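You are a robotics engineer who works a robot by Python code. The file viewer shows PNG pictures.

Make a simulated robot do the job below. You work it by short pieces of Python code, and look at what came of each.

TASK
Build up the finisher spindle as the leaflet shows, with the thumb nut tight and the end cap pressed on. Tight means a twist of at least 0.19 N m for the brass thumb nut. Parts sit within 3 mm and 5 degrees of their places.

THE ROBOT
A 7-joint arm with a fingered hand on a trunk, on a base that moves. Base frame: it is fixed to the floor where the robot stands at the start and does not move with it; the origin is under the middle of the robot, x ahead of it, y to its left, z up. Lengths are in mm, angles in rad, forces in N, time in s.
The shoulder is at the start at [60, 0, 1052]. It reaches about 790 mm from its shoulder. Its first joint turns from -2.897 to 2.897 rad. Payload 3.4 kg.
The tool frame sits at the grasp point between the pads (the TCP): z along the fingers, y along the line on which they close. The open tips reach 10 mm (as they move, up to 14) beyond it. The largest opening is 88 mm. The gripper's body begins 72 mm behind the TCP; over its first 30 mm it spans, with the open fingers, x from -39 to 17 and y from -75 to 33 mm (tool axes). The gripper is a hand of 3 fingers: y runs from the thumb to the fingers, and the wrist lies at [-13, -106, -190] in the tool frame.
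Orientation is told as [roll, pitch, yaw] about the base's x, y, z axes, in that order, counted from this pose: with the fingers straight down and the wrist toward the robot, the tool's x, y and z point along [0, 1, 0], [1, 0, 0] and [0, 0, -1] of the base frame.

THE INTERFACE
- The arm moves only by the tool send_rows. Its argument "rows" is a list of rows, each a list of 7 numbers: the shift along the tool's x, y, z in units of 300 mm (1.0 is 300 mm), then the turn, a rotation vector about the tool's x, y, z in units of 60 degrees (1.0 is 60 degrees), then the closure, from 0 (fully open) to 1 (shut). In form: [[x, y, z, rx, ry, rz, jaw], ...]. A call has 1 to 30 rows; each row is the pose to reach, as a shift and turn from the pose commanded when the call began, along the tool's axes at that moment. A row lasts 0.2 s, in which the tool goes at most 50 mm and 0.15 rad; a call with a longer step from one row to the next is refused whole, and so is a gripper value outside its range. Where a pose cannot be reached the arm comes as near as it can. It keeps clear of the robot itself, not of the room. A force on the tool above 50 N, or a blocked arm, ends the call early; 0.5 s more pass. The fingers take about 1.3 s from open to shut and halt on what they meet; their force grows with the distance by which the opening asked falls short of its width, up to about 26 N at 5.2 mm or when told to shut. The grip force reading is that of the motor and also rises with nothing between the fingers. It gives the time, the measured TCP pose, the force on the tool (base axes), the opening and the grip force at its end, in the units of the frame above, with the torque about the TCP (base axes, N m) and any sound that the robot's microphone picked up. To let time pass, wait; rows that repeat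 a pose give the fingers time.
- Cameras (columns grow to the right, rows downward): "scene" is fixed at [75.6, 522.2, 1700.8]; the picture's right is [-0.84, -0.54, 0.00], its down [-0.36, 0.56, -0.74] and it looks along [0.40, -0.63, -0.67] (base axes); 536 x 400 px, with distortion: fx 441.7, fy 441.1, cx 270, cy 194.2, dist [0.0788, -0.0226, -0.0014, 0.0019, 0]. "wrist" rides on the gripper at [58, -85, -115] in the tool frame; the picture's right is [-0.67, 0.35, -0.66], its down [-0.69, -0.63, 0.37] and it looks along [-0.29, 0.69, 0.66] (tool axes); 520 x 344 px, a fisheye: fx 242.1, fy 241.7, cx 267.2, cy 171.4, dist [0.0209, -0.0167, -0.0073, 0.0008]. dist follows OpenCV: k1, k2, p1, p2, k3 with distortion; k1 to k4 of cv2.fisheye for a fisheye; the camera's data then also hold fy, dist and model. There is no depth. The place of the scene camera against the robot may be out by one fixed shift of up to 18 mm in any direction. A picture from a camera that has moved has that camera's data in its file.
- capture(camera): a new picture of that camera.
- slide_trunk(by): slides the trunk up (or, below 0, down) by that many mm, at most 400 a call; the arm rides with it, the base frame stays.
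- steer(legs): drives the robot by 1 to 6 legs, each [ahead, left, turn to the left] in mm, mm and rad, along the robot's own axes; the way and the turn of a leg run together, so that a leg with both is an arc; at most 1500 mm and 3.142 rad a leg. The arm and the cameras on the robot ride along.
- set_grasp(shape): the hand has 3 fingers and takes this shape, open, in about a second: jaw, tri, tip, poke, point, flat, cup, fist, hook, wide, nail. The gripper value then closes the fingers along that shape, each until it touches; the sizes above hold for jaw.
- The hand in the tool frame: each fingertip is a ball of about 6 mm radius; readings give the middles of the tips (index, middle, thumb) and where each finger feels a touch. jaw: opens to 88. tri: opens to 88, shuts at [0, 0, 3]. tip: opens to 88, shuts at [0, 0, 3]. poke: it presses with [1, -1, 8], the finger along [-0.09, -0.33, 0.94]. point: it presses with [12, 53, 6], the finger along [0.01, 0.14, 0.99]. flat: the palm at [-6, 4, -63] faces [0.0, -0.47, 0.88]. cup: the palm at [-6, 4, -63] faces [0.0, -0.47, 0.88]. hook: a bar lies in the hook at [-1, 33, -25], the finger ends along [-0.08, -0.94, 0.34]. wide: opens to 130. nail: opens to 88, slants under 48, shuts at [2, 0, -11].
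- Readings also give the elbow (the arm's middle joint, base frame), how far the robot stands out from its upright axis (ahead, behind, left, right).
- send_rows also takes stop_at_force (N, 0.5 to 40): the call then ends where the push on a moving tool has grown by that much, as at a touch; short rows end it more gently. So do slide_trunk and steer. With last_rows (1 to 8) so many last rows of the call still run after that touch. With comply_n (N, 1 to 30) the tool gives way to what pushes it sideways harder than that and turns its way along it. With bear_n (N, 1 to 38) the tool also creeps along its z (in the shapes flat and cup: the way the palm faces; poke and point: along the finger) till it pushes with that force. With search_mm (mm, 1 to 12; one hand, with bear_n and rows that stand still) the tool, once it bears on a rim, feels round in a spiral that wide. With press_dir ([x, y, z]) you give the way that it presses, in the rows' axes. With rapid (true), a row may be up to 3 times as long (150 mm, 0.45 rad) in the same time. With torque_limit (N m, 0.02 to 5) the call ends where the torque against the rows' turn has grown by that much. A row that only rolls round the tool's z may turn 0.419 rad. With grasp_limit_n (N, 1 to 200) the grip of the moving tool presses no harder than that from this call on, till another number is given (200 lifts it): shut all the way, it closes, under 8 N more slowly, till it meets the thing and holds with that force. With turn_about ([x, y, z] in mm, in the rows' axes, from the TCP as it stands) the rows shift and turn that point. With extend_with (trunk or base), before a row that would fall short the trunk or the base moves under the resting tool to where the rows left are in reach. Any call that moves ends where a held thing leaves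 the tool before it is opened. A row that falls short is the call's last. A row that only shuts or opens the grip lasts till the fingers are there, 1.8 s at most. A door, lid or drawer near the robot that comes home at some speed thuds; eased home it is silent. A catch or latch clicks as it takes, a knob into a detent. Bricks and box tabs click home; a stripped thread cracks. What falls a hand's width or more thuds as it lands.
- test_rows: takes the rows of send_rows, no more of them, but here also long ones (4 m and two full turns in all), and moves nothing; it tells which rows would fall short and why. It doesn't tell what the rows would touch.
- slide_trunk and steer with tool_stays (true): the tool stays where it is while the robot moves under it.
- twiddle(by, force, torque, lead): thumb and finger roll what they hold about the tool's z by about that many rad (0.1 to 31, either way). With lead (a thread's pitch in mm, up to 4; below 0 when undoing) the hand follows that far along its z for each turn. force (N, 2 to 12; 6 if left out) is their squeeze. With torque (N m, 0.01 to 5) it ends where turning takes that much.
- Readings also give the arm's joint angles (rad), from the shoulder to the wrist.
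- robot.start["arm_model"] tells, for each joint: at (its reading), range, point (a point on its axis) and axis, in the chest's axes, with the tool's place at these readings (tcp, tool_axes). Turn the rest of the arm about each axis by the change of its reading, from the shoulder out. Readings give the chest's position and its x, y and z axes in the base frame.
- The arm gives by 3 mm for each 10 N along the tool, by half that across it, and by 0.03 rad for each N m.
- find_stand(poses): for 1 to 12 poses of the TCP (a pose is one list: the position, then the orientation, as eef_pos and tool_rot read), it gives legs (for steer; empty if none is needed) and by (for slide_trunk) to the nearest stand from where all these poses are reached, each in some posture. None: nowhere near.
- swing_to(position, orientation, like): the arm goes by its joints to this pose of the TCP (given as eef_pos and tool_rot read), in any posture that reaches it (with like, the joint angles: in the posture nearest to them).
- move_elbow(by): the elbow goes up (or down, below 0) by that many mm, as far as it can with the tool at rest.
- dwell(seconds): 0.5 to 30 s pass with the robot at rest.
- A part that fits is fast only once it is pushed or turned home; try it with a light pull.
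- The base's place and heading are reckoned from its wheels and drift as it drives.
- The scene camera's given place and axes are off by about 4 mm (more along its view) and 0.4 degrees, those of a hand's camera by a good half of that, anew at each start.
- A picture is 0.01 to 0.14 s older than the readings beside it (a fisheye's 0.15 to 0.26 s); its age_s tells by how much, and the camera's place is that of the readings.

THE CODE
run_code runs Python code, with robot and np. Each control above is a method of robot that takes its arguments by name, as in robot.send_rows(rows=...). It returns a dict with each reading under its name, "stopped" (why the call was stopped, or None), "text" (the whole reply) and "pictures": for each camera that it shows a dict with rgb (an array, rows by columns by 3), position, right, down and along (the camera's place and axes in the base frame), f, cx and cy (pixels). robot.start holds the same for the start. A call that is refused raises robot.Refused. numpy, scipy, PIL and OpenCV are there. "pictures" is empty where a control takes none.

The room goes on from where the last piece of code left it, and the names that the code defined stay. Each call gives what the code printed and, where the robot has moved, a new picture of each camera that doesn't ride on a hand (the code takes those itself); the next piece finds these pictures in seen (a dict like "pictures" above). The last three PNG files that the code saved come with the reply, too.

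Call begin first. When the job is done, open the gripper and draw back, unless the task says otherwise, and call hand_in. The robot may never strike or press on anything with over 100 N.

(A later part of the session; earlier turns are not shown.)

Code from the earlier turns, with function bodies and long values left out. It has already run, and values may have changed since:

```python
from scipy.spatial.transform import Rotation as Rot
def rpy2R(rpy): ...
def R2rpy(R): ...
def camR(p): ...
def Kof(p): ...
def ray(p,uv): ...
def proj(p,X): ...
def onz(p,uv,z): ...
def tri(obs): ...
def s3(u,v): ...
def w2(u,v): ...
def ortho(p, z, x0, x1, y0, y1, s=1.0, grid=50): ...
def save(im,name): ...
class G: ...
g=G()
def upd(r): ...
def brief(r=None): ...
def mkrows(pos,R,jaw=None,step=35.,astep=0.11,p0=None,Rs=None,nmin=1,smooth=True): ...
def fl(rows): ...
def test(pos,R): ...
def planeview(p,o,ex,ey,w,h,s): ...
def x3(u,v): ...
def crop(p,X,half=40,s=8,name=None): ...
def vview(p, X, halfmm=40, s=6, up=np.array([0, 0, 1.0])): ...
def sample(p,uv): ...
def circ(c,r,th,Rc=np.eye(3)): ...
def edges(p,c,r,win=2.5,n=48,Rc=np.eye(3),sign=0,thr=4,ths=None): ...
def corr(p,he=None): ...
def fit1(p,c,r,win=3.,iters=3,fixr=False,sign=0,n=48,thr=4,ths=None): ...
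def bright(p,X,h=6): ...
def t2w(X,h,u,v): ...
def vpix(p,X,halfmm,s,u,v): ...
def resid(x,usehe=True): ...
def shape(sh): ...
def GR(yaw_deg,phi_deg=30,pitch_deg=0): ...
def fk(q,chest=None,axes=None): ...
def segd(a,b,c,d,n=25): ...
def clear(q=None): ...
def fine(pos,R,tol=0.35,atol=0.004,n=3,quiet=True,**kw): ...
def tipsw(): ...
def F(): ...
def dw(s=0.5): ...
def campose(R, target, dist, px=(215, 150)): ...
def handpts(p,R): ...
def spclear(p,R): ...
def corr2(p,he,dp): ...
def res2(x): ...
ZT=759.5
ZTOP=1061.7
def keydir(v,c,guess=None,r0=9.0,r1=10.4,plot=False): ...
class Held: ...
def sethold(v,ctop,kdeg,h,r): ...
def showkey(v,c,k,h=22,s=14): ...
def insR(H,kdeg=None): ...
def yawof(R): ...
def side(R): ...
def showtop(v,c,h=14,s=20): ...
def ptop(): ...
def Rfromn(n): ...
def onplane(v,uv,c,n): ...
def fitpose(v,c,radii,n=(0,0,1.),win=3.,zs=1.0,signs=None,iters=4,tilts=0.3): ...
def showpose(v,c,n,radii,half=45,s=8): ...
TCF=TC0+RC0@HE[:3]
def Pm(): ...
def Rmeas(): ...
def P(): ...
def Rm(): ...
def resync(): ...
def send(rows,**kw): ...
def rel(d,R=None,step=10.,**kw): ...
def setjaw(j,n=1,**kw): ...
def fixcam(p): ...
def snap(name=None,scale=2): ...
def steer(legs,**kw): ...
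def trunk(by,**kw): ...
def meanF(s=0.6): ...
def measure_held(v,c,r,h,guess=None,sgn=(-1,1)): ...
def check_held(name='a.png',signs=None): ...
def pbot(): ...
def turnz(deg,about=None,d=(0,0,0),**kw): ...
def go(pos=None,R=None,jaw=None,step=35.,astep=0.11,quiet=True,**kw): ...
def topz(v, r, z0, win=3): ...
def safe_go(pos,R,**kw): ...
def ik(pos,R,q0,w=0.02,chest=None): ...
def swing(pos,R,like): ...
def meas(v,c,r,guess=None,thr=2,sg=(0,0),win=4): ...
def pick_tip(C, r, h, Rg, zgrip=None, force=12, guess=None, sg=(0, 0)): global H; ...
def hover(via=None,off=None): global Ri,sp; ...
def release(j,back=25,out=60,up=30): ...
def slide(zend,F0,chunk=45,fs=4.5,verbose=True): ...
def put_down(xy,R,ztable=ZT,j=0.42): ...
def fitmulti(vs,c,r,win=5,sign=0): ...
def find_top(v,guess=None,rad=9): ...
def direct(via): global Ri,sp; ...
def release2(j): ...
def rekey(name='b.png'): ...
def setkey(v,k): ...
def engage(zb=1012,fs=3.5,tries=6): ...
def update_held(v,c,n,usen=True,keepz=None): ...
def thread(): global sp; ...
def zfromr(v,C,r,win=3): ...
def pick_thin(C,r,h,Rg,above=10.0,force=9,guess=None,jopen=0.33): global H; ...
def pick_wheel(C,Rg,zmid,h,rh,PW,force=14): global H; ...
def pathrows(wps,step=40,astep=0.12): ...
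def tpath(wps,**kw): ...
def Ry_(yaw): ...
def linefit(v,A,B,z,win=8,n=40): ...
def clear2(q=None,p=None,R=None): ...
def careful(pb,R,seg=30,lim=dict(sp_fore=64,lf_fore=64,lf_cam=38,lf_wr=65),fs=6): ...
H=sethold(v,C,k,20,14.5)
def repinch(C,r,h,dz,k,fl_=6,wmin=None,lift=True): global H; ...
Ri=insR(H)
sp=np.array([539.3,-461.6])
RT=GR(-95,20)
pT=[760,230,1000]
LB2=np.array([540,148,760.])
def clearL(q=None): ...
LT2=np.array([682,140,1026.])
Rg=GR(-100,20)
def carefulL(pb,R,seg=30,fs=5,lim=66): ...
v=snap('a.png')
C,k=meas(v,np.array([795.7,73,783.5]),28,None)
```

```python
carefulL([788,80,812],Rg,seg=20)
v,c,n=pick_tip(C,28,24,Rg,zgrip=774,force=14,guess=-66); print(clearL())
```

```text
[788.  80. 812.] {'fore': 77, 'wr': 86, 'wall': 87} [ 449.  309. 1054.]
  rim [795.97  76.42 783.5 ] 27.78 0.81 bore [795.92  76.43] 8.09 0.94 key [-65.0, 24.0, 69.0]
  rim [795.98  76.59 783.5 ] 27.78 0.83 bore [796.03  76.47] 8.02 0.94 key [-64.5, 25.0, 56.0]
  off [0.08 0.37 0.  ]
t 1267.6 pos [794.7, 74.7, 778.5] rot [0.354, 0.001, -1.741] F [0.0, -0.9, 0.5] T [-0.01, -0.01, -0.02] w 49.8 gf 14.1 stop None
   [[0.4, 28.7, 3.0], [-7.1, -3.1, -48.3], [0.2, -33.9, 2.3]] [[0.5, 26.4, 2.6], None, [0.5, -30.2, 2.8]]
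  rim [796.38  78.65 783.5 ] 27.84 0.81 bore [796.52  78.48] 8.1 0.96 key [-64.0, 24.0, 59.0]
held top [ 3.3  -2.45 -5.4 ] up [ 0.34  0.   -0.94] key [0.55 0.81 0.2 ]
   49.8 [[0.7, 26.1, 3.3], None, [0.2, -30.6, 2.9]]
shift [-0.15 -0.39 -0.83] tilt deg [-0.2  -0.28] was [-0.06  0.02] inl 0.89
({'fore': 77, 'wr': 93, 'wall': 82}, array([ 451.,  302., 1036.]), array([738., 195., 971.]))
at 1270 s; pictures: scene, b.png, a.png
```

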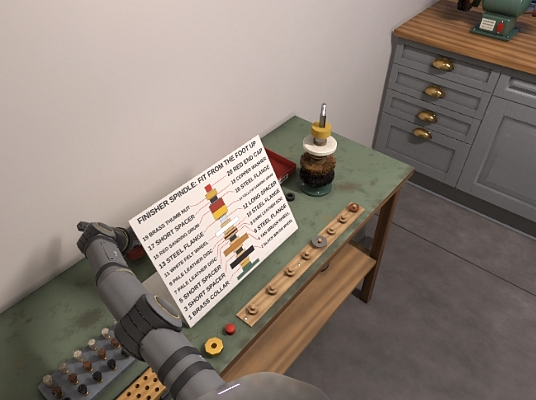

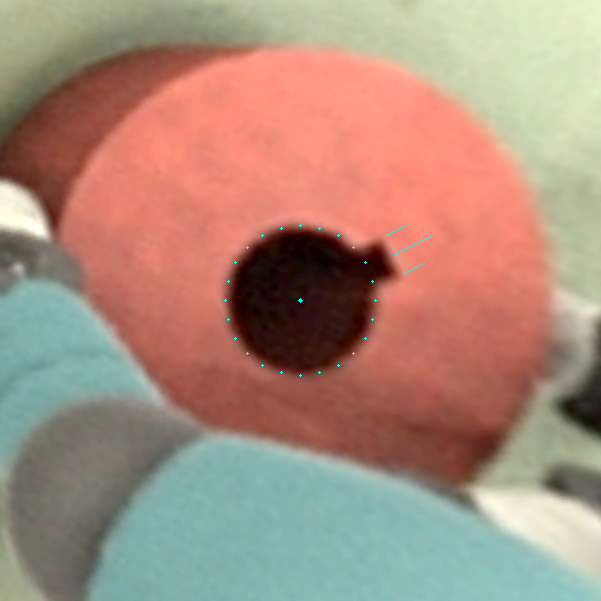

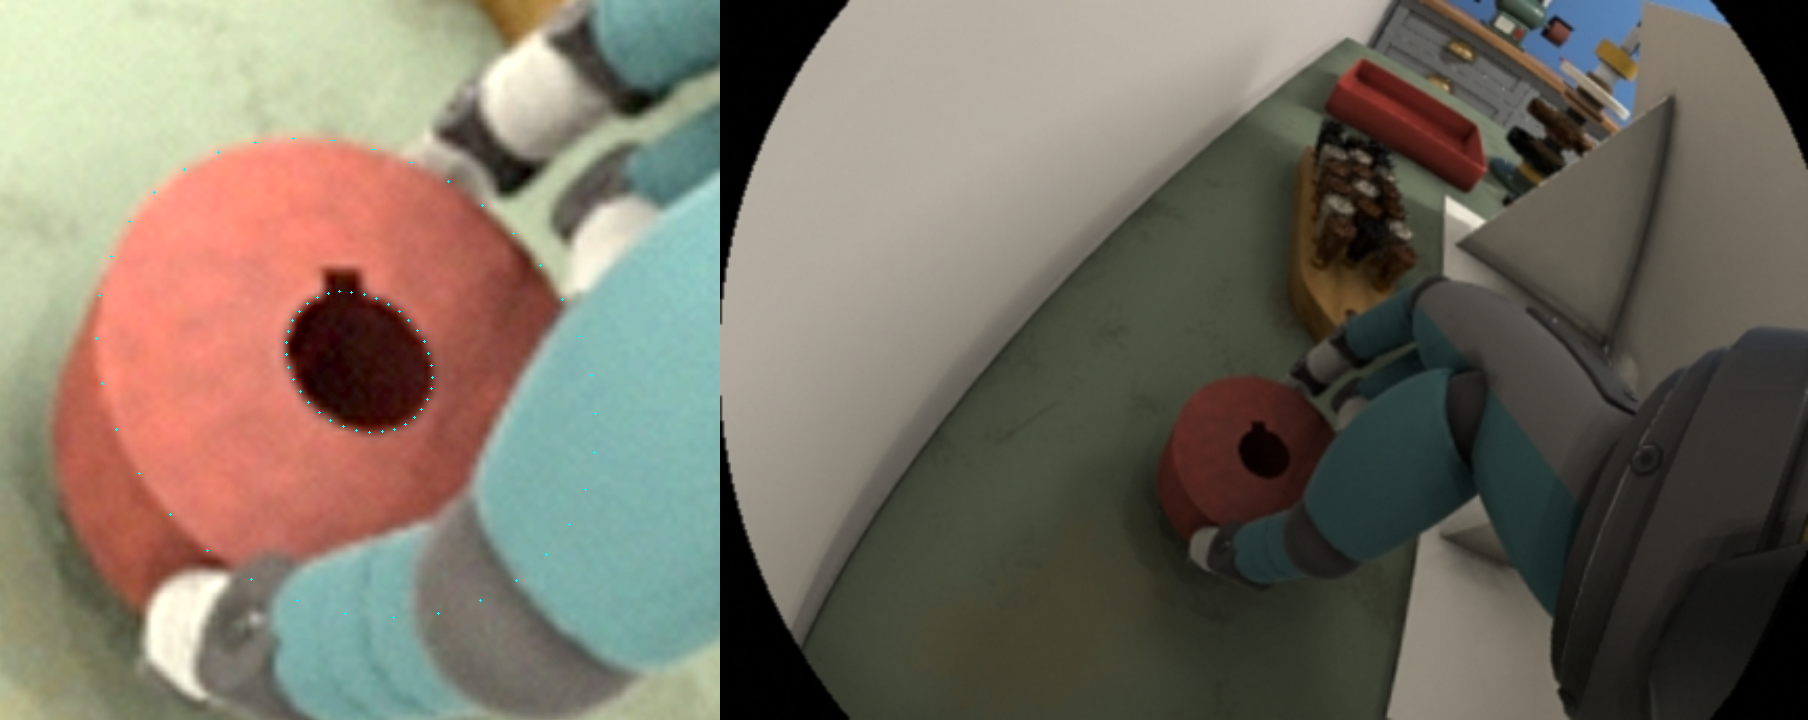

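```python
carefulL([790,130,845],Rg); carefulL([785,230,920],Rg); carefulL([700,290,1010],Rg,seg=50)
trunk(97); 
RT=GR(-60,20); safe_go([600,290,1110],RT); print(g.last['joint angles'])
steer([[-100,0,0]]); dw(); print(P())
safe_go([450,190,900],GR(-45,20)); dw(); print(g.last['joint angles'],g.last['width']); v=snap('a.png'); vA=v
save(ortho(v,777.5,400,520,60,200,6,20),'b.png')
```

```text
[790. 130. 845.] {'fore': 120, 'wr': 108, 'wall': 90} [ 444.  342. 1085.]
[785. 230. 920.] {'fore': 225, 'wr': 149, 'wall': 105} [ 421.  391. 1128.]
[ 700.  290. 1010.] {'fore': 314, 'wr': 198, 'wall': 197} [ 331.  419. 1215.]
trunk [-572.0, 18.0] None
[-0.81, -0.232, -0.667, 2.108, -0.841, 0.782, 1.686]
base [30.8, 361.1, -0.08] None
[ 500.   296.5 1109.5]
[-0.646, 0.663, -1.152, 2.409, -0.942, -0.656, 1.716] 49.5
at 1299 s; pictures: scene, a.png, b.png
```

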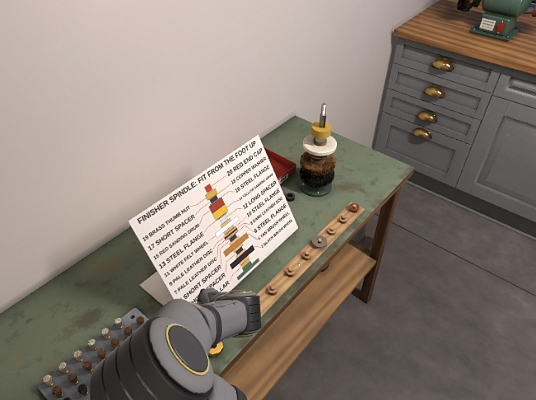

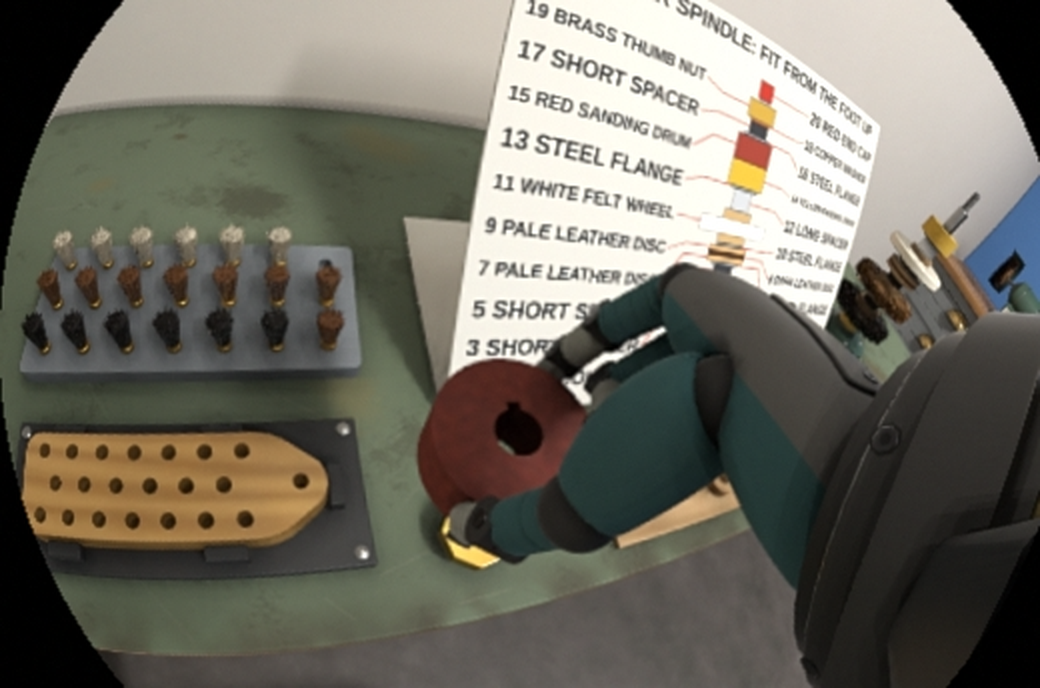

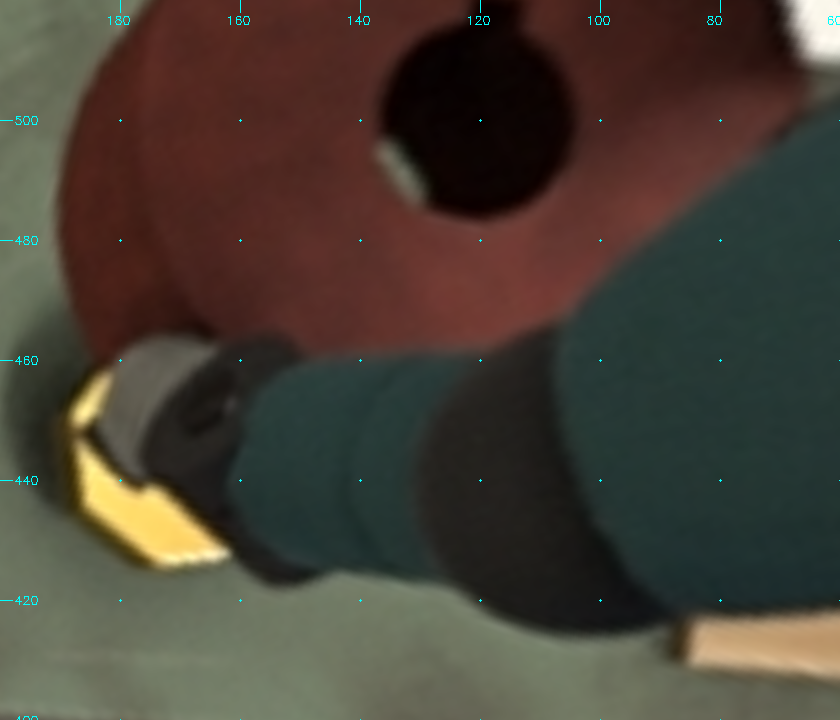

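```python
print(tpath([([490,300,1000],GR(-45,20)),([490,300,1130],GR(-10,20))]))
safe_go([490,300,1000],GR(-45,20)); print(g.last['joint angles'])
safe_go([490,300,1130],GR(-10,20)); print(g.last['joint angles'],g.last['elbow'])
steer([[0,-382,0],[0,-382,0]]); dw(); print(P(),g.last['width']); v=snap('a.png')
```

```text
every row is in reach
[-2.082, 0.094, -2.147, 2.374, -0.611, 0.14, 1.361]
[-2.135, 0.202, -2.505, 2.025, 0.778, 0.819, -0.543] [96.0, 384.4, 1357.4]
base [-22.2, -414.8, -0.074] None
[ 429.  -468.2 1129.6] 49.4
at 1307 s; pictures: scene, a.png
```

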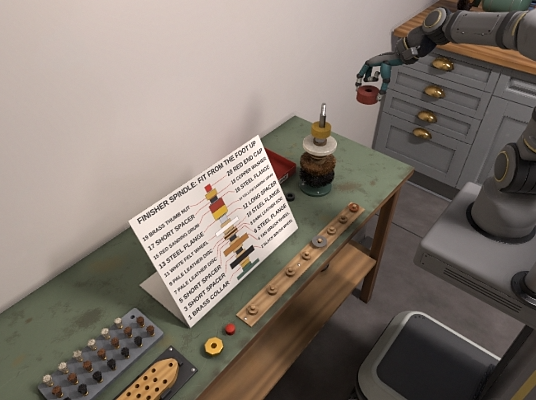

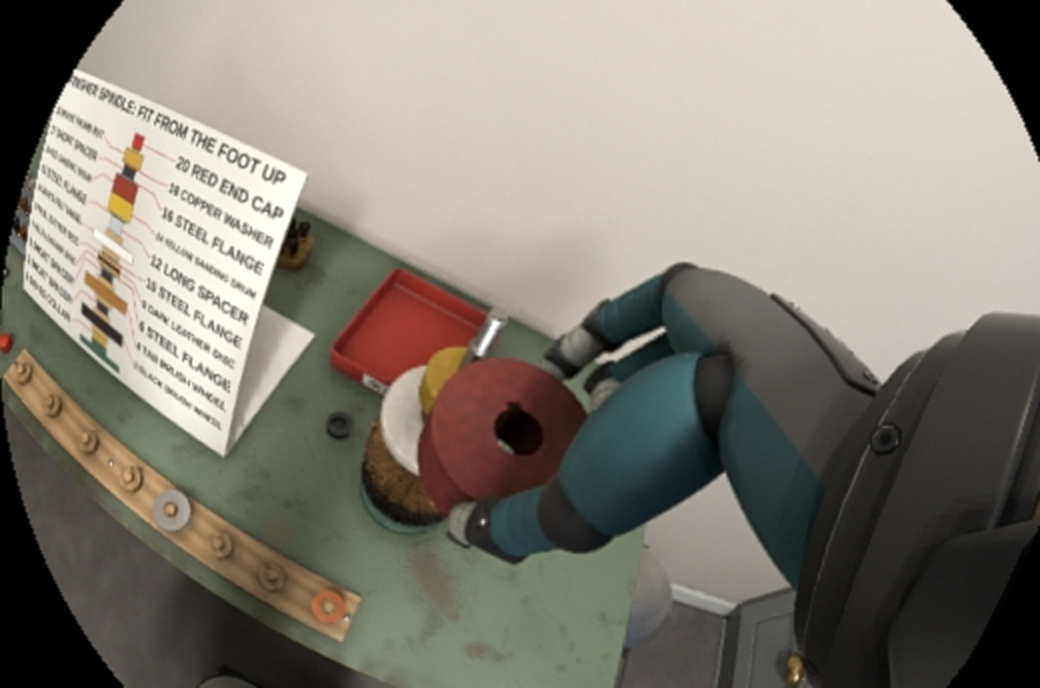

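```python
print(onz(v,w2(497,314),ZTOP), onz(v,w2(172,509),777.5), onz(v,w2(329,606),777.5), onz(v,w2(226,456),ZT))
print('edge',linefit(v,[345,-440],[365,-200],ZT,win=14))
Rp=GR(50,20)
print(tpath([([420,-590,1000],GR(10,20)),([420,-600,800],Rp)]))
q0=np.array(g.last['joint angles']); pT=P(); RT=Rm()
q1,e=ik(pT,RT,[0.3,0,0,2.0,0.6,0.8,-0.5]); print(q1,e)
for u in np.linspace(0,1,7):
    pts,Rr=fk(q0+(q1-q0)*u); print('  ',pts[3].round(),pts[5].round(),pts[-1].round(),np.degrees(np.arccos((Rr@H.up)[2])).round())
```

```text
[ 543.49 -453.46 1061.7 ] [ 407.28 -243.12  777.5 ] [ 392.6  -422.53  777.5 ] [ 490.43 -260.63  759.5 ]
edge (np.float64(85.42541535356382), np.float64(0.15556415943314644))
every row is in reach
[ 0.31 -0.16 -0.    2.03  0.62  0.76 -0.44] 0.0028828874364829147
   [  40. -382. 1360.] [ 314. -522. 1304.] [ 431. -465. 1130.] 0.0
   [  62. -392. 1360.] [ 330. -528. 1275.] [ 431. -468. 1092.] 5.0
   [  72. -408. 1359.] [ 337. -536. 1256.] [ 430. -468. 1071.] 9.0
   [  69. -424. 1360.] [ 337. -543. 1252.] [ 429. -467. 1070.] 10.0
   [  56. -432. 1361.] [ 330. -545. 1262.] [ 430. -467. 1085.] 9.0
   [  39. -428. 1362.] [ 320. -540. 1282.] [ 430. -468. 1109.] 5.0
   [  27. -411. 1362.] [ 311. -526. 1303.] [ 429. -468. 1130.] 0.0
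at 1307 s; pictures: scene
```

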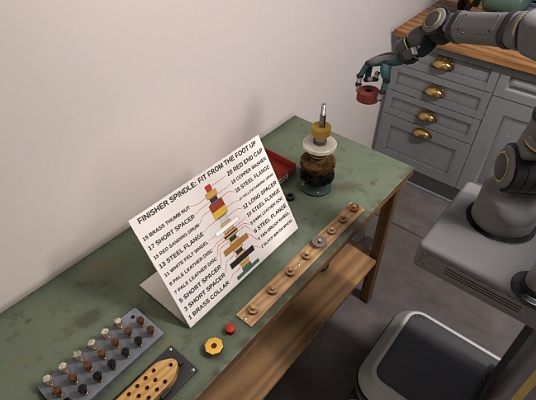

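```python
SP=np.array([542.,-455.]); KEY=175.2; LB=np.array([490,-260,760.]); LT=np.array([638,-276,1026.])
pT=np.array([420,-480,1180.]); safe_go(pT,RT)
q1,e=ik(pT,RT,[0.3,0,0,2.0,0.6,0.8,-0.5]); swing(pT,RT,q1); dw(); print(g.last['width'],g.last.get('touch'))
print(tpath([([420,-590,1000],GR(10,20)),([420,-600,800],Rp)]))
safe_go([420,-590,1000],GR(10,20)); print(g.last['joint angles'])
safe_go([420,-600,860],Rp); print(g.last['joint angles']); dw()
v,c,n=check_held('a.png'); update_held(v,c,n,False)
c=put_down([420,-600],Rp,j=0.08); dw(); v=snap('b.png')
```

```text
Traceback (most recent call last):
  File "code140", line 3, in <module>
    q1,e=ik(pT,RT,[0.3,0,0,2.0,0.6,0.8,-0.5]); swing(pT,RT,q1); dw(); print(g.last['width'],g.last.get('touch'))
                                               ~~~~~^^^^^^^^^^
  File "code47", line 7, in swing
    r=upd(robot.swing_to(position=[float(a) for a in pos],orientation=[float(a) for a in R2rpy(R)],like=[float(a) for a in like])); resync(); print(r['joint angles'],r['stopped']); return r
          ~~~~~~~~~~~~~~^^^^^^^^^^^^^^^^^^^^^^^^^^^^^^^^^^^^^^^^^^^^^^^^^^^^^^^^^^^^^^^^^^^^^^^^^^^^^^^^^^^^^^^^^^^^^^^^^^^^^^^^^
Refused: it found no way there; nothing moved
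at 1308 s; pictures: scene
```

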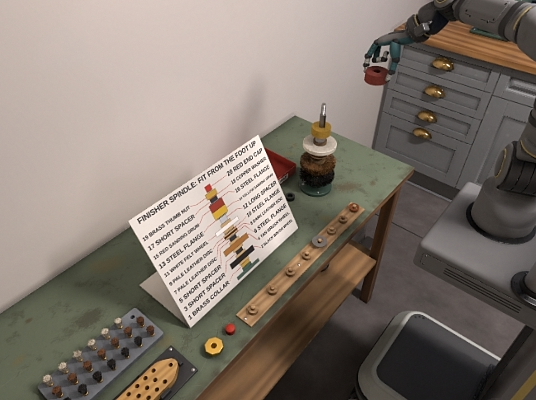

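```python
print(g.last['joint angles'])
print(tpath([([420,-590,1000],GR(10,20)),([420,-600,780],Rp)]))
print(tpath([([420,-590,1000],GR(10,20)),([420,-600,800],Rp),([420,-600,830],GR(-75,30)),([420,-600,778],GR(-75,30))]))
safe_go([420,-590,1000],GR(10,20)); print(g.last['joint angles'],g.last['elbow'])
safe_go([420,-600,860],Rp); print(g.last['joint angles'],g.last['elbow']); dw()
v,c,n=check_held('a.png'); update_held(v,c,n,False)
c=put_down([420,-600],Rp,j=0.08); dw(); v=snap('b.png')
```

```text
[-1.902, 0.281, -2.391, 1.894, 0.812, 1.028, -0.525]
every row is in reach
Traceback (most recent call last):
  File "code141", line 3, in <module>
    print(tpath([([420,-590,1000],GR(10,20)),([420,-600,800],Rp),([420,-600,830],GR(-75,30)),([420,-600,778],GR(-75,30))]))
          ~~~~~^^^^^^^^^^^^^^^^^^^^^^^^^^^^^^^^^^^^^^^^^^^^^^^^^^^^^^^^^^^^^^^^^^^^^^^^^^^^^^^^^^^^^^^^^^^^^^^^^^^^^^^^^^^
  File "code92", line 12, in tpath
    rows=pathrows(wps,**kw); return robot.test_rows(rows=rows)['text'].split('\n')[0]
                                    ~~~~~~~~~~~~~~~^^^^^^^^^^^
Refused: the rows must be a list of 1 to 30 entries
at 1308 s; pictures: scene
```

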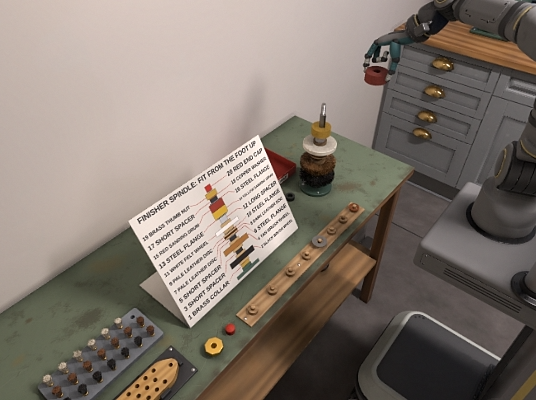

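```python
safe_go([420,-590,1000],GR(10,20)); print(g.last['joint angles'],g.last['elbow'])
safe_go([420,-600,860],Rp); print(g.last['joint angles'],g.last['elbow']); dw()
v,c,n=check_held('a.png'); update_held(v,c,n,False)
c=put_down([420,-600],Rp,j=0.08); dw(); v=snap('b.png'); print(g.last['joint angles'],g.last['elbow'])
print(tpath([([420,-600,840],GR(-75,30)),([420,-600,778],GR(-75,30))]))
```

```text
[-1.74, -0.545, -2.238, 1.822, 0.386, 0.778, -1.002] [71.9, -565.2, 1312.4]
[-1.986, -1.208, -2.276, 1.312, -0.154, 1.152, -1.351] [145.1, -643.9, 1171.8]
shift [ 0.    0.64 -0.39] tilt deg [0.68 0.5 ] was [-0.16  0.12] inl 0.79
  [stop] [423.1, -599.2, 777.7] [0.3, -0.1, 0.0] stopped in row 13: the force on the tool changed by as much as was asked; t
put [ 420.11 -599.94  783.91] 85.94835621070752
[-2.014, -1.337, -2.288, 1.244, -0.222, 1.114, -1.37] [148.0, -647.4, 1136.1]
every row is in reach
at 1321 s; pictures: scene, a.png, b.png
```

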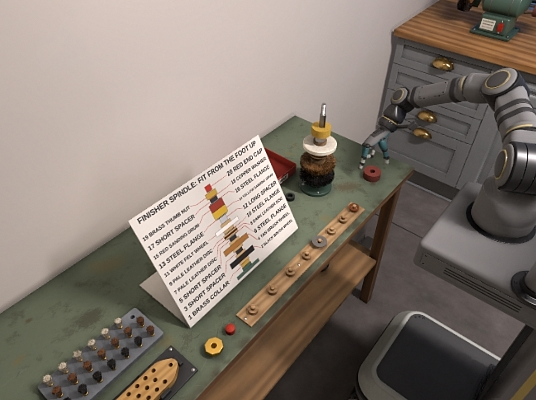

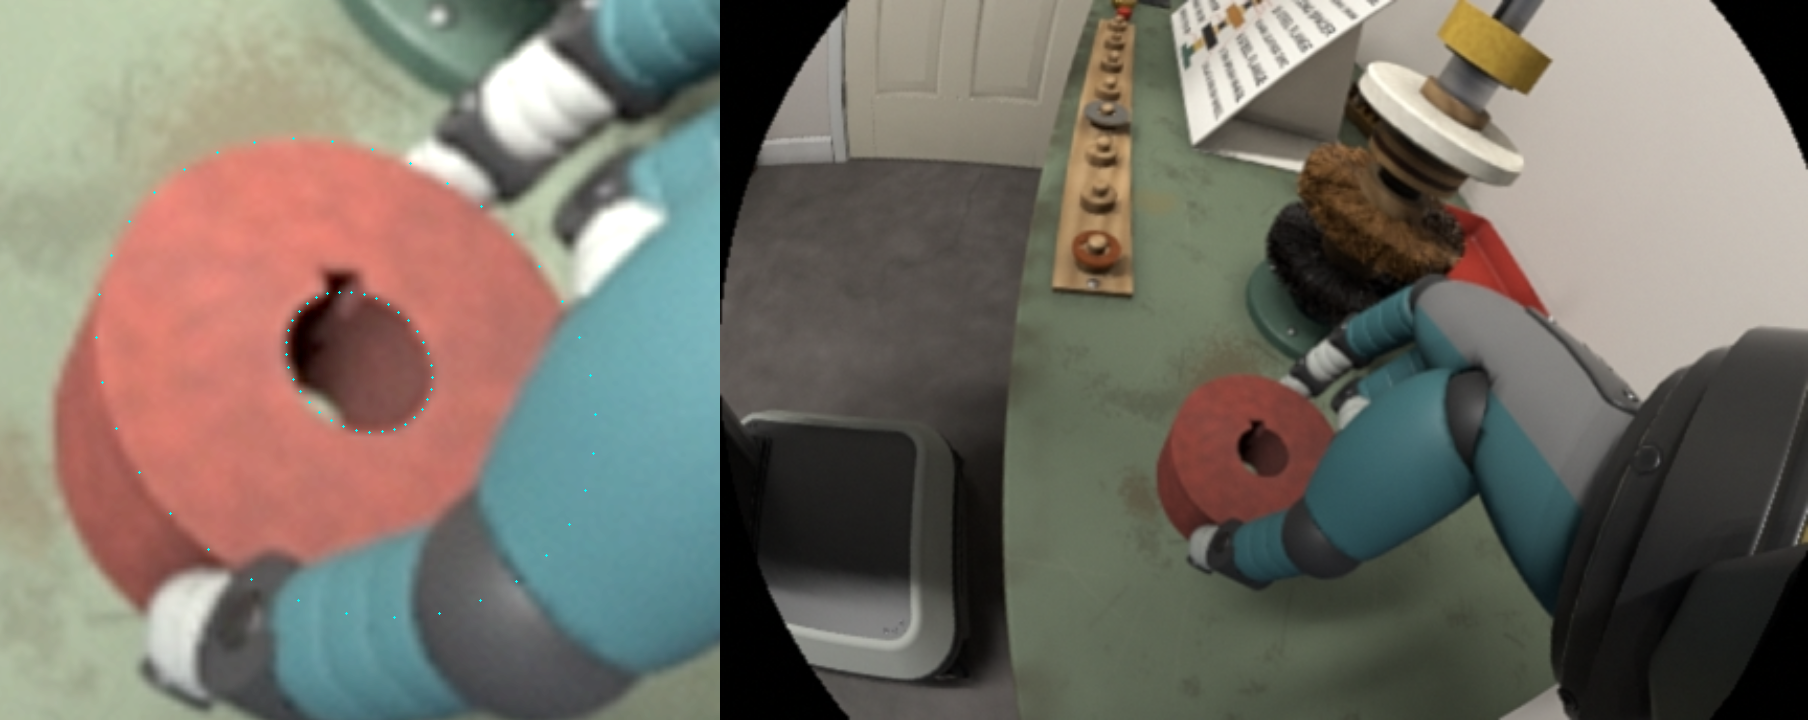

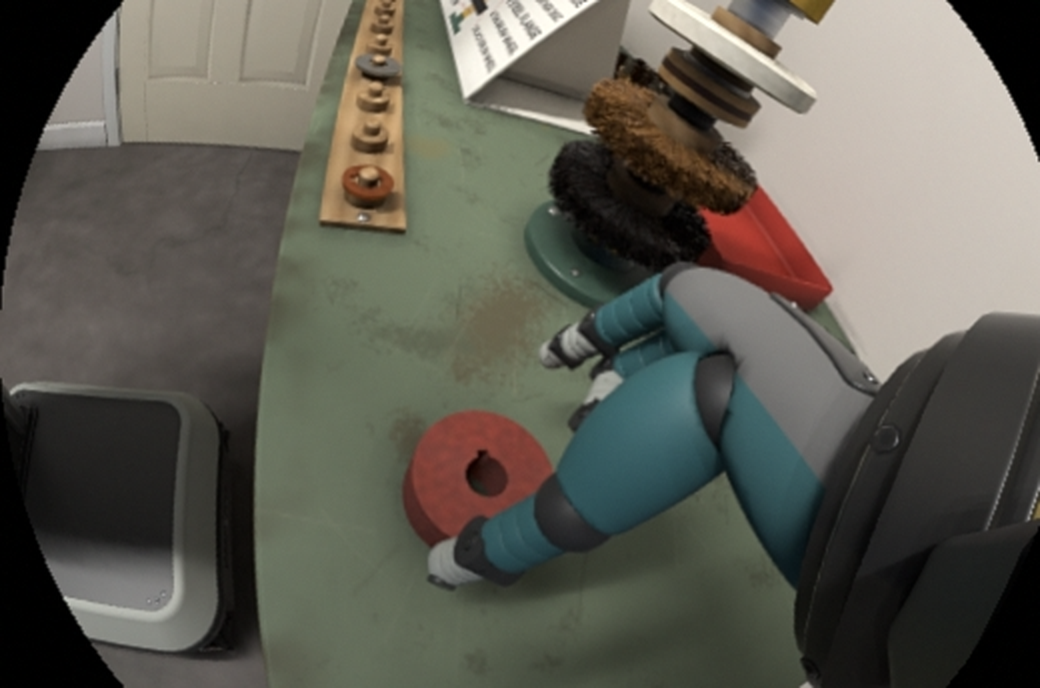

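```python
Rg=GR(-72,22)
rel([0,0,20]); t=test([420,-600,835],Rg); print(t)
careful([420,-600,835],Rg); print(g.last['joint angles'])
v,c,n=pick_tip([420,-600,783.5],28,24,Rg,zgrip=774,force=14,guess=86); print(g.last['joint angles'])
```

```text
every row is in reach
fingertips at the last pose, as now bent (base frame): [[435.0, -641.0, 831.0], [399.0, -603.0, 870.0], [406.0, -555.0, 833.0]]
[ 420. -600.  835.] {'sp_fore': 243, 'sp_wr': 213, 'sp_cam': 147, 'lf_fore': 378, 'lf_wr': 364, 'lf_cam': 300} [ 123. -619. 1238.]
[-1.932, -0.929, -2.243, 2.253, 0.782, -0.894, -0.368]
  rim [ 420.96 -600.19  783.5 ] 27.89 0.96 bore [ 421.04 -600.22] 8.18 0.94 key [85.5, 25.0, 72.0]
  rim [ 420.53 -600.38  783.5 ] 28.14 0.92 bore [ 420.92 -600.42] 8.18 0.92 key [85.5, 25.0, 49.0]
  off [-0.35 -0.34  0.  ]
t 1346.6 pos [420.3, -599.6, 775.9] rot [0.384, 0.0, -1.259] F [0.2, -0.5, -1.0] T [-0.03, 0.02, 0.01] w 48.3 gf 14.2 stop None
   [[-0.6, 29.3, 2.9], [-7.3, -1.8, -47.5], [-0.4, -31.1, 2.2]] [[-0.9, 27.7, 2.2], None, [0.1, -28.3, 2.1]]
  rim [ 419.96 -600.14  783.5 ] 27.83 0.79 bore [ 420.   -600.25] 8.15 0.96 key [83.5, 25.0, 54.0]
held top [ 2.61 -0.2  -6.05] up [ 0.37  0.   -0.93] key [ 0.38 -0.91  0.16]
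   48.1 [[-0.8, 27.3, 3.3], None, [-1.4, -28.6, 2.4]]
shift [-0.4  -0.34 -0.49] tilt deg [ 0.17 -0.41] was [-0. -0.] inl 0.83
[-1.972, -1.066, -2.316, 2.197, 0.661, -0.944, -0.328]
at 1349 s; pictures: scene, b.png, a.png
```

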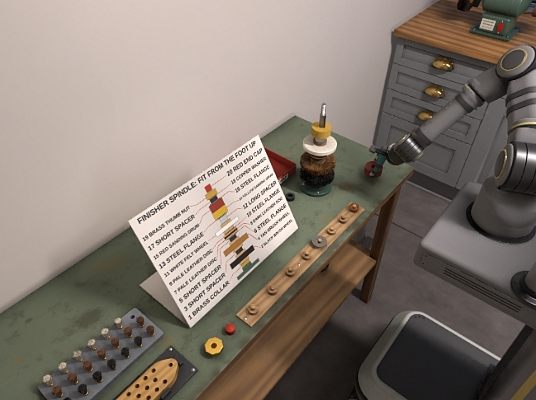

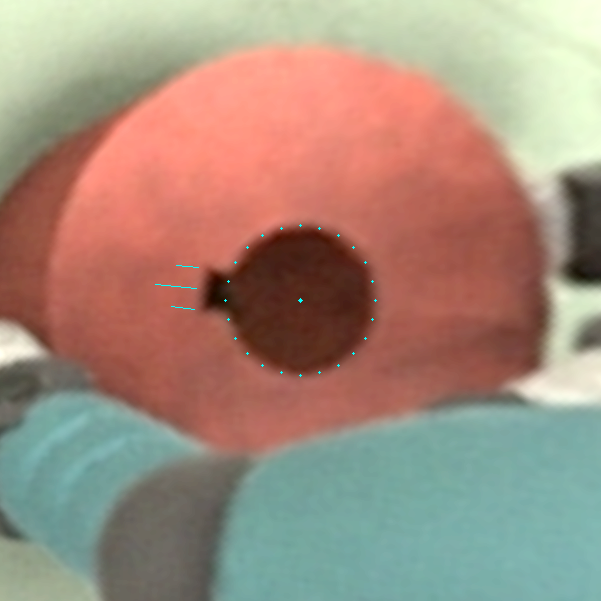

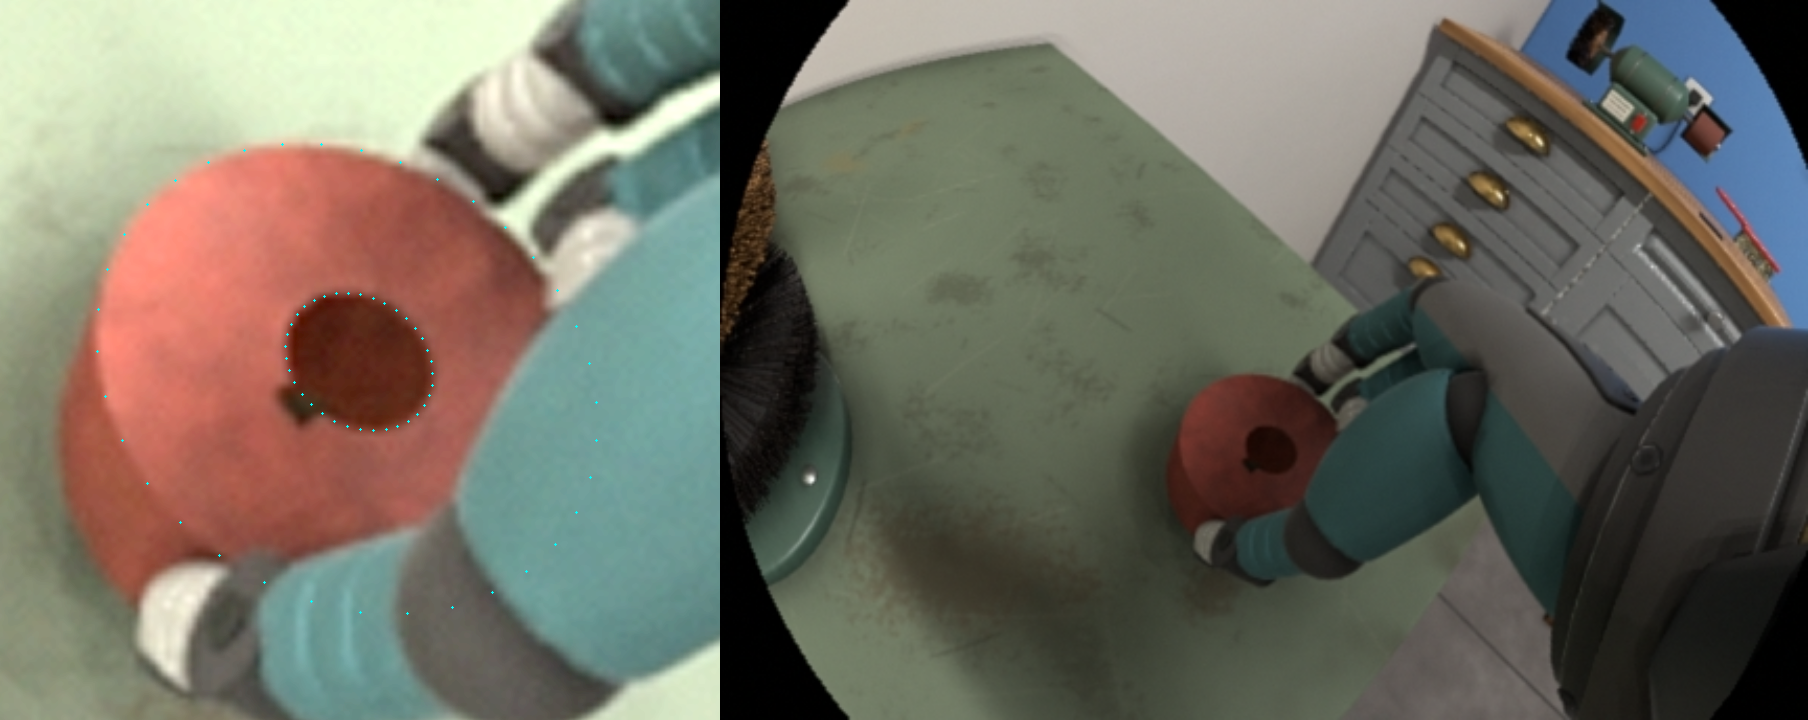

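```python
setkey(v,84.5)
print(tpath([([420,-600,950],GR(-20,22)),([450,-570,1110],insR(H))]))
safe_go([420,-600,950],GR(-20,22),step=25); print(g.last['joint angles'])
v,c,n=hover([450,-570,1110]); update_held(v,c,n,False); print(keydir(v,c,KEY))
save(g.im1,'b.png'); v=snap('a.png')
print(tpath([(np.r_[sp,1090]-Ri@H.top,Ri),(np.r_[sp,1005]-Ri@H.top,Ri)]))
```

```text
every row is in reach
[-1.602, -0.545, -2.145, 2.108, 0.452, 0.248, -0.738]
insert yaw 18.6
shift [ 0.68 -0.72 -0.4 ] tilt deg [ 1.03 -0.34] was [-0.06 -0.17] inl 0.83
spindle [ 546.12 -451.54 1061.7 ] 0.88 score 3.68
[-2.271, -0.808, -2.192, 1.161, 0.019, 1.038, -0.506]
(np.float64(173.5), np.int64(31), 43)
every row is in reach
at 1355 s; pictures: scene, b.png, a.png
```

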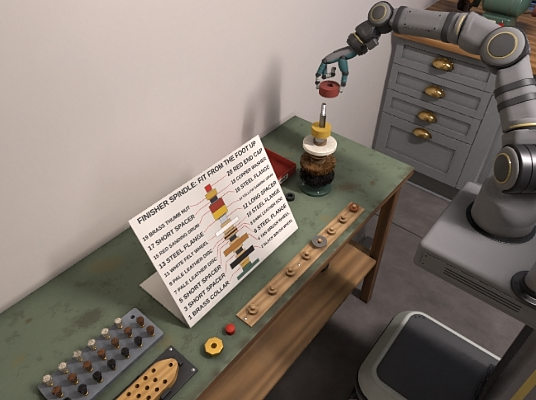

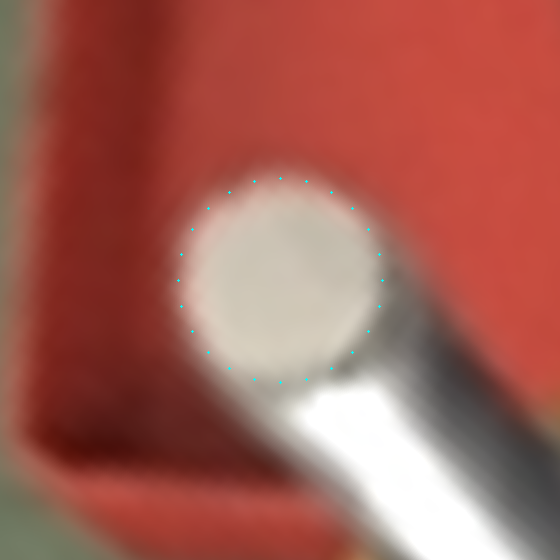

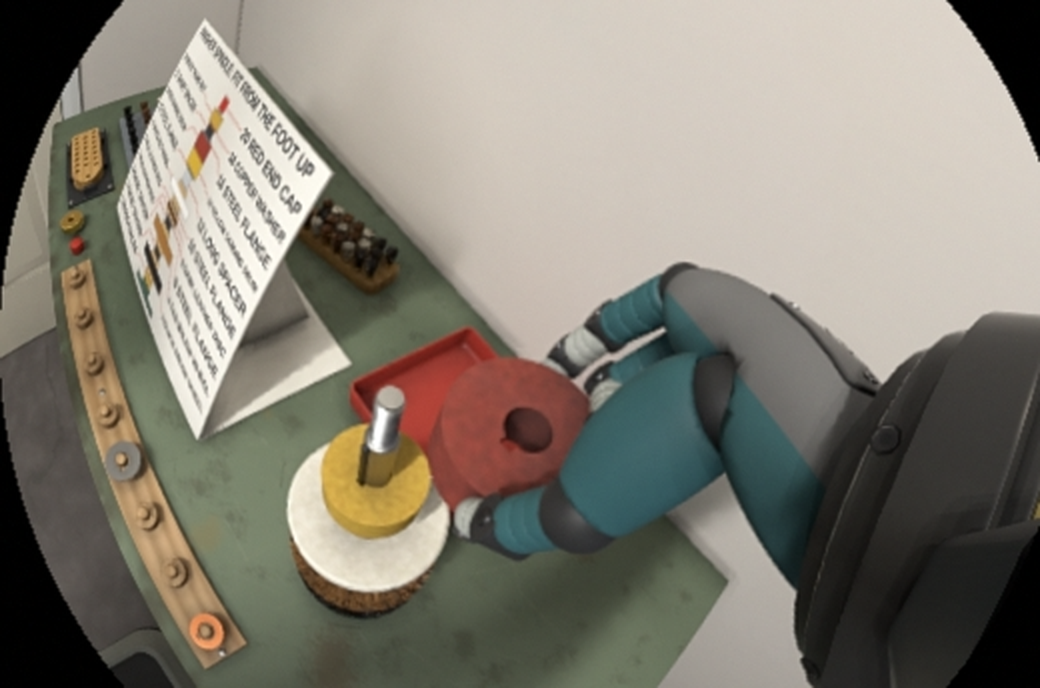

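```python
print('edge',linefit(v,[350,-440],[370,-200],ZT,win=14))
SP=sp.copy()
ok=thread()
if ok: ok=engage(zb=1008)
print(g.last['width'],g.last.get('touch'))
if ok: print(slide(1005,np.array([0,0,-0.5])), ptop())
print(g.last['joint angles'],g.last['width'],g.last.get('touch')); v=snap('c.png')
```

```text
edge (np.float64(85.44778352592026), np.float64(0.19303271505619124))
on thread: part moved [ 0.04 -0.04 -0.01] inl 0.8 spindle-part [0.15 0.  ] 1.0 key [-175.5, 15.0, 145.0]
engage [-1.3  1.6 -0.5] [ 546.1  -451.55 1007.95]
47.6 [[0.2, 27.3, 2.7], None, [-1.5, -27.3, 2.3]]
 z 1019.2 F [-0.7 -1.1  0.3] w 46.9 
  [stop] [546.3, -451.2, 1006.2] [0.2, 0.1, 1.7] stopped in row 8: the force on the tool changed by as much as was asked; th
 z 1012.8 F [-0.3  0.   2.4] w 46.9 stop
stop [ 546.23 -451.8  1012.78]
[-2.232, -0.836, -2.162, 1.471, -0.023, 0.738, -0.508] 46.9 [[-0.2, 27.5, 2.9], None, [-1.0, -28.0, 2.5]]
at 1371 s; pictures: scene, a.png, b.png, c.png
```

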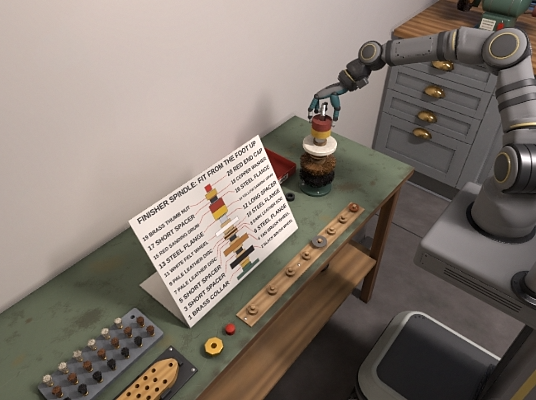

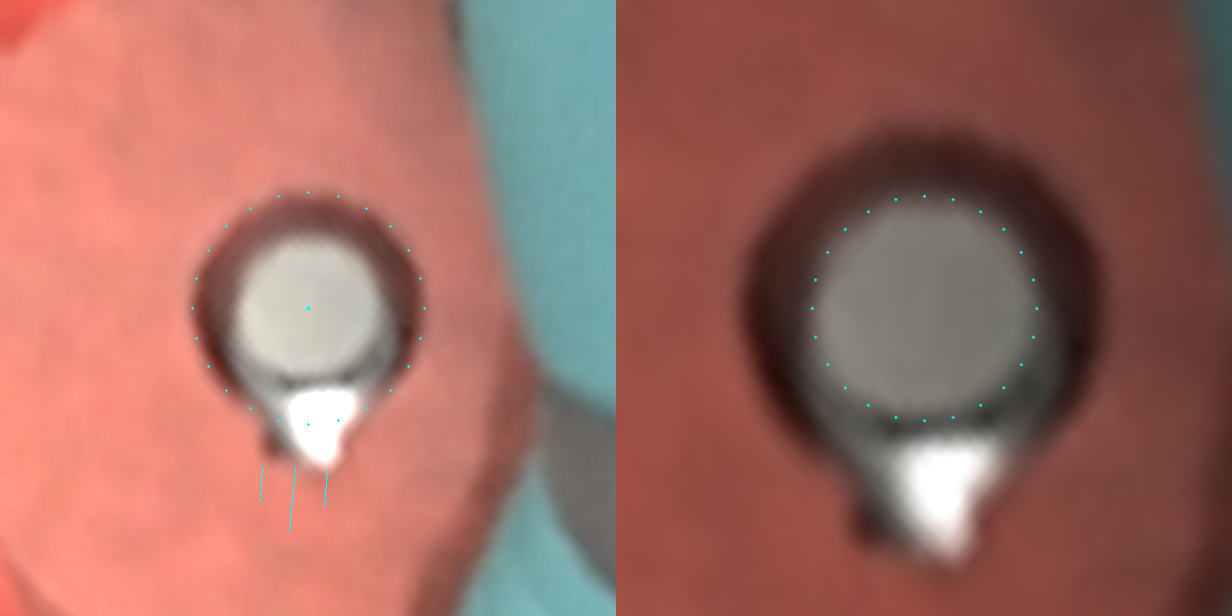

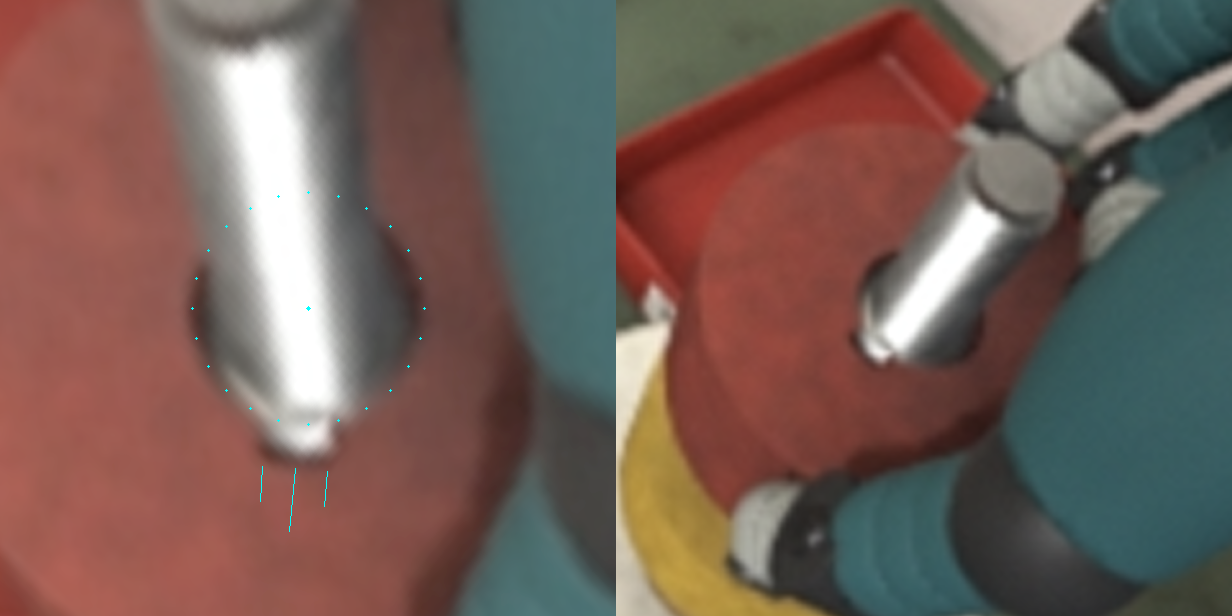

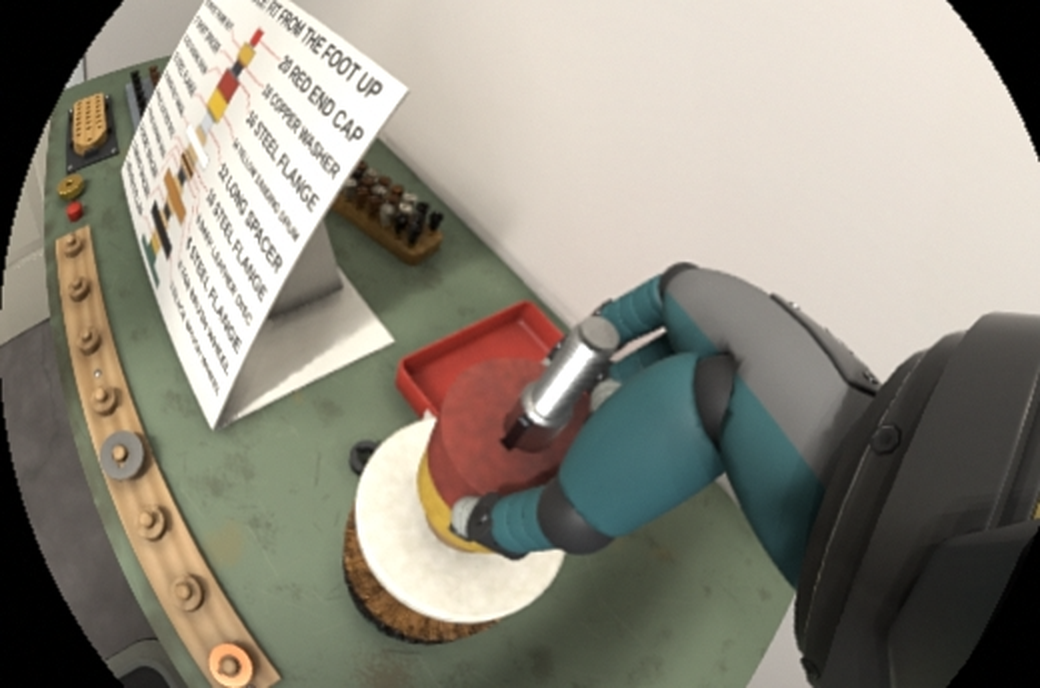

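```python
v=release2(0.08); dw()
print(topz(v,27.8,1011.5))
print(test([440,-480,930],GR(-10,30)))
careful([430,-490,915],GR(-10,30)); dw()
v=snap('a.png'); print(P(),clear2(),g.last['joint angles']); save(crop(v,np.r_[SP,985],80,5),'b.png')
```

```text
open 80.4 None
(array([ 545.73, -451.13, 1013.  ]), np.float64(0.8450704225352113))
every row is in reach
fingertips at the last pose, as now bent (base frame): [[485.0, -488.0, 927.0], [432.0, -506.0, 961.0], [394.0, -472.0, 928.0]]
[ 430. -490.  915.] {'sp_fore': 269, 'sp_wr': 175, 'sp_cam': 205, 'lf_fore': 436, 'lf_wr': 330, 'lf_cam': 330} [  67. -612. 1270.]
[ 430.01 -490.07  915.12] ({'sp_fore': 269, 'sp_wr': 175, 'sp_cam': 205, 'lf_fore': 436, 'lf_wr': 330, 'lf_cam': 330}, array([  67., -612., 1270.]), array([ 307., -575., 1073.])) [-1.653, -0.803, -2.026, 2.222, 0.227, 0.103, -0.614]
at 1386 s; pictures: scene, c.png, a.png, b.png
```

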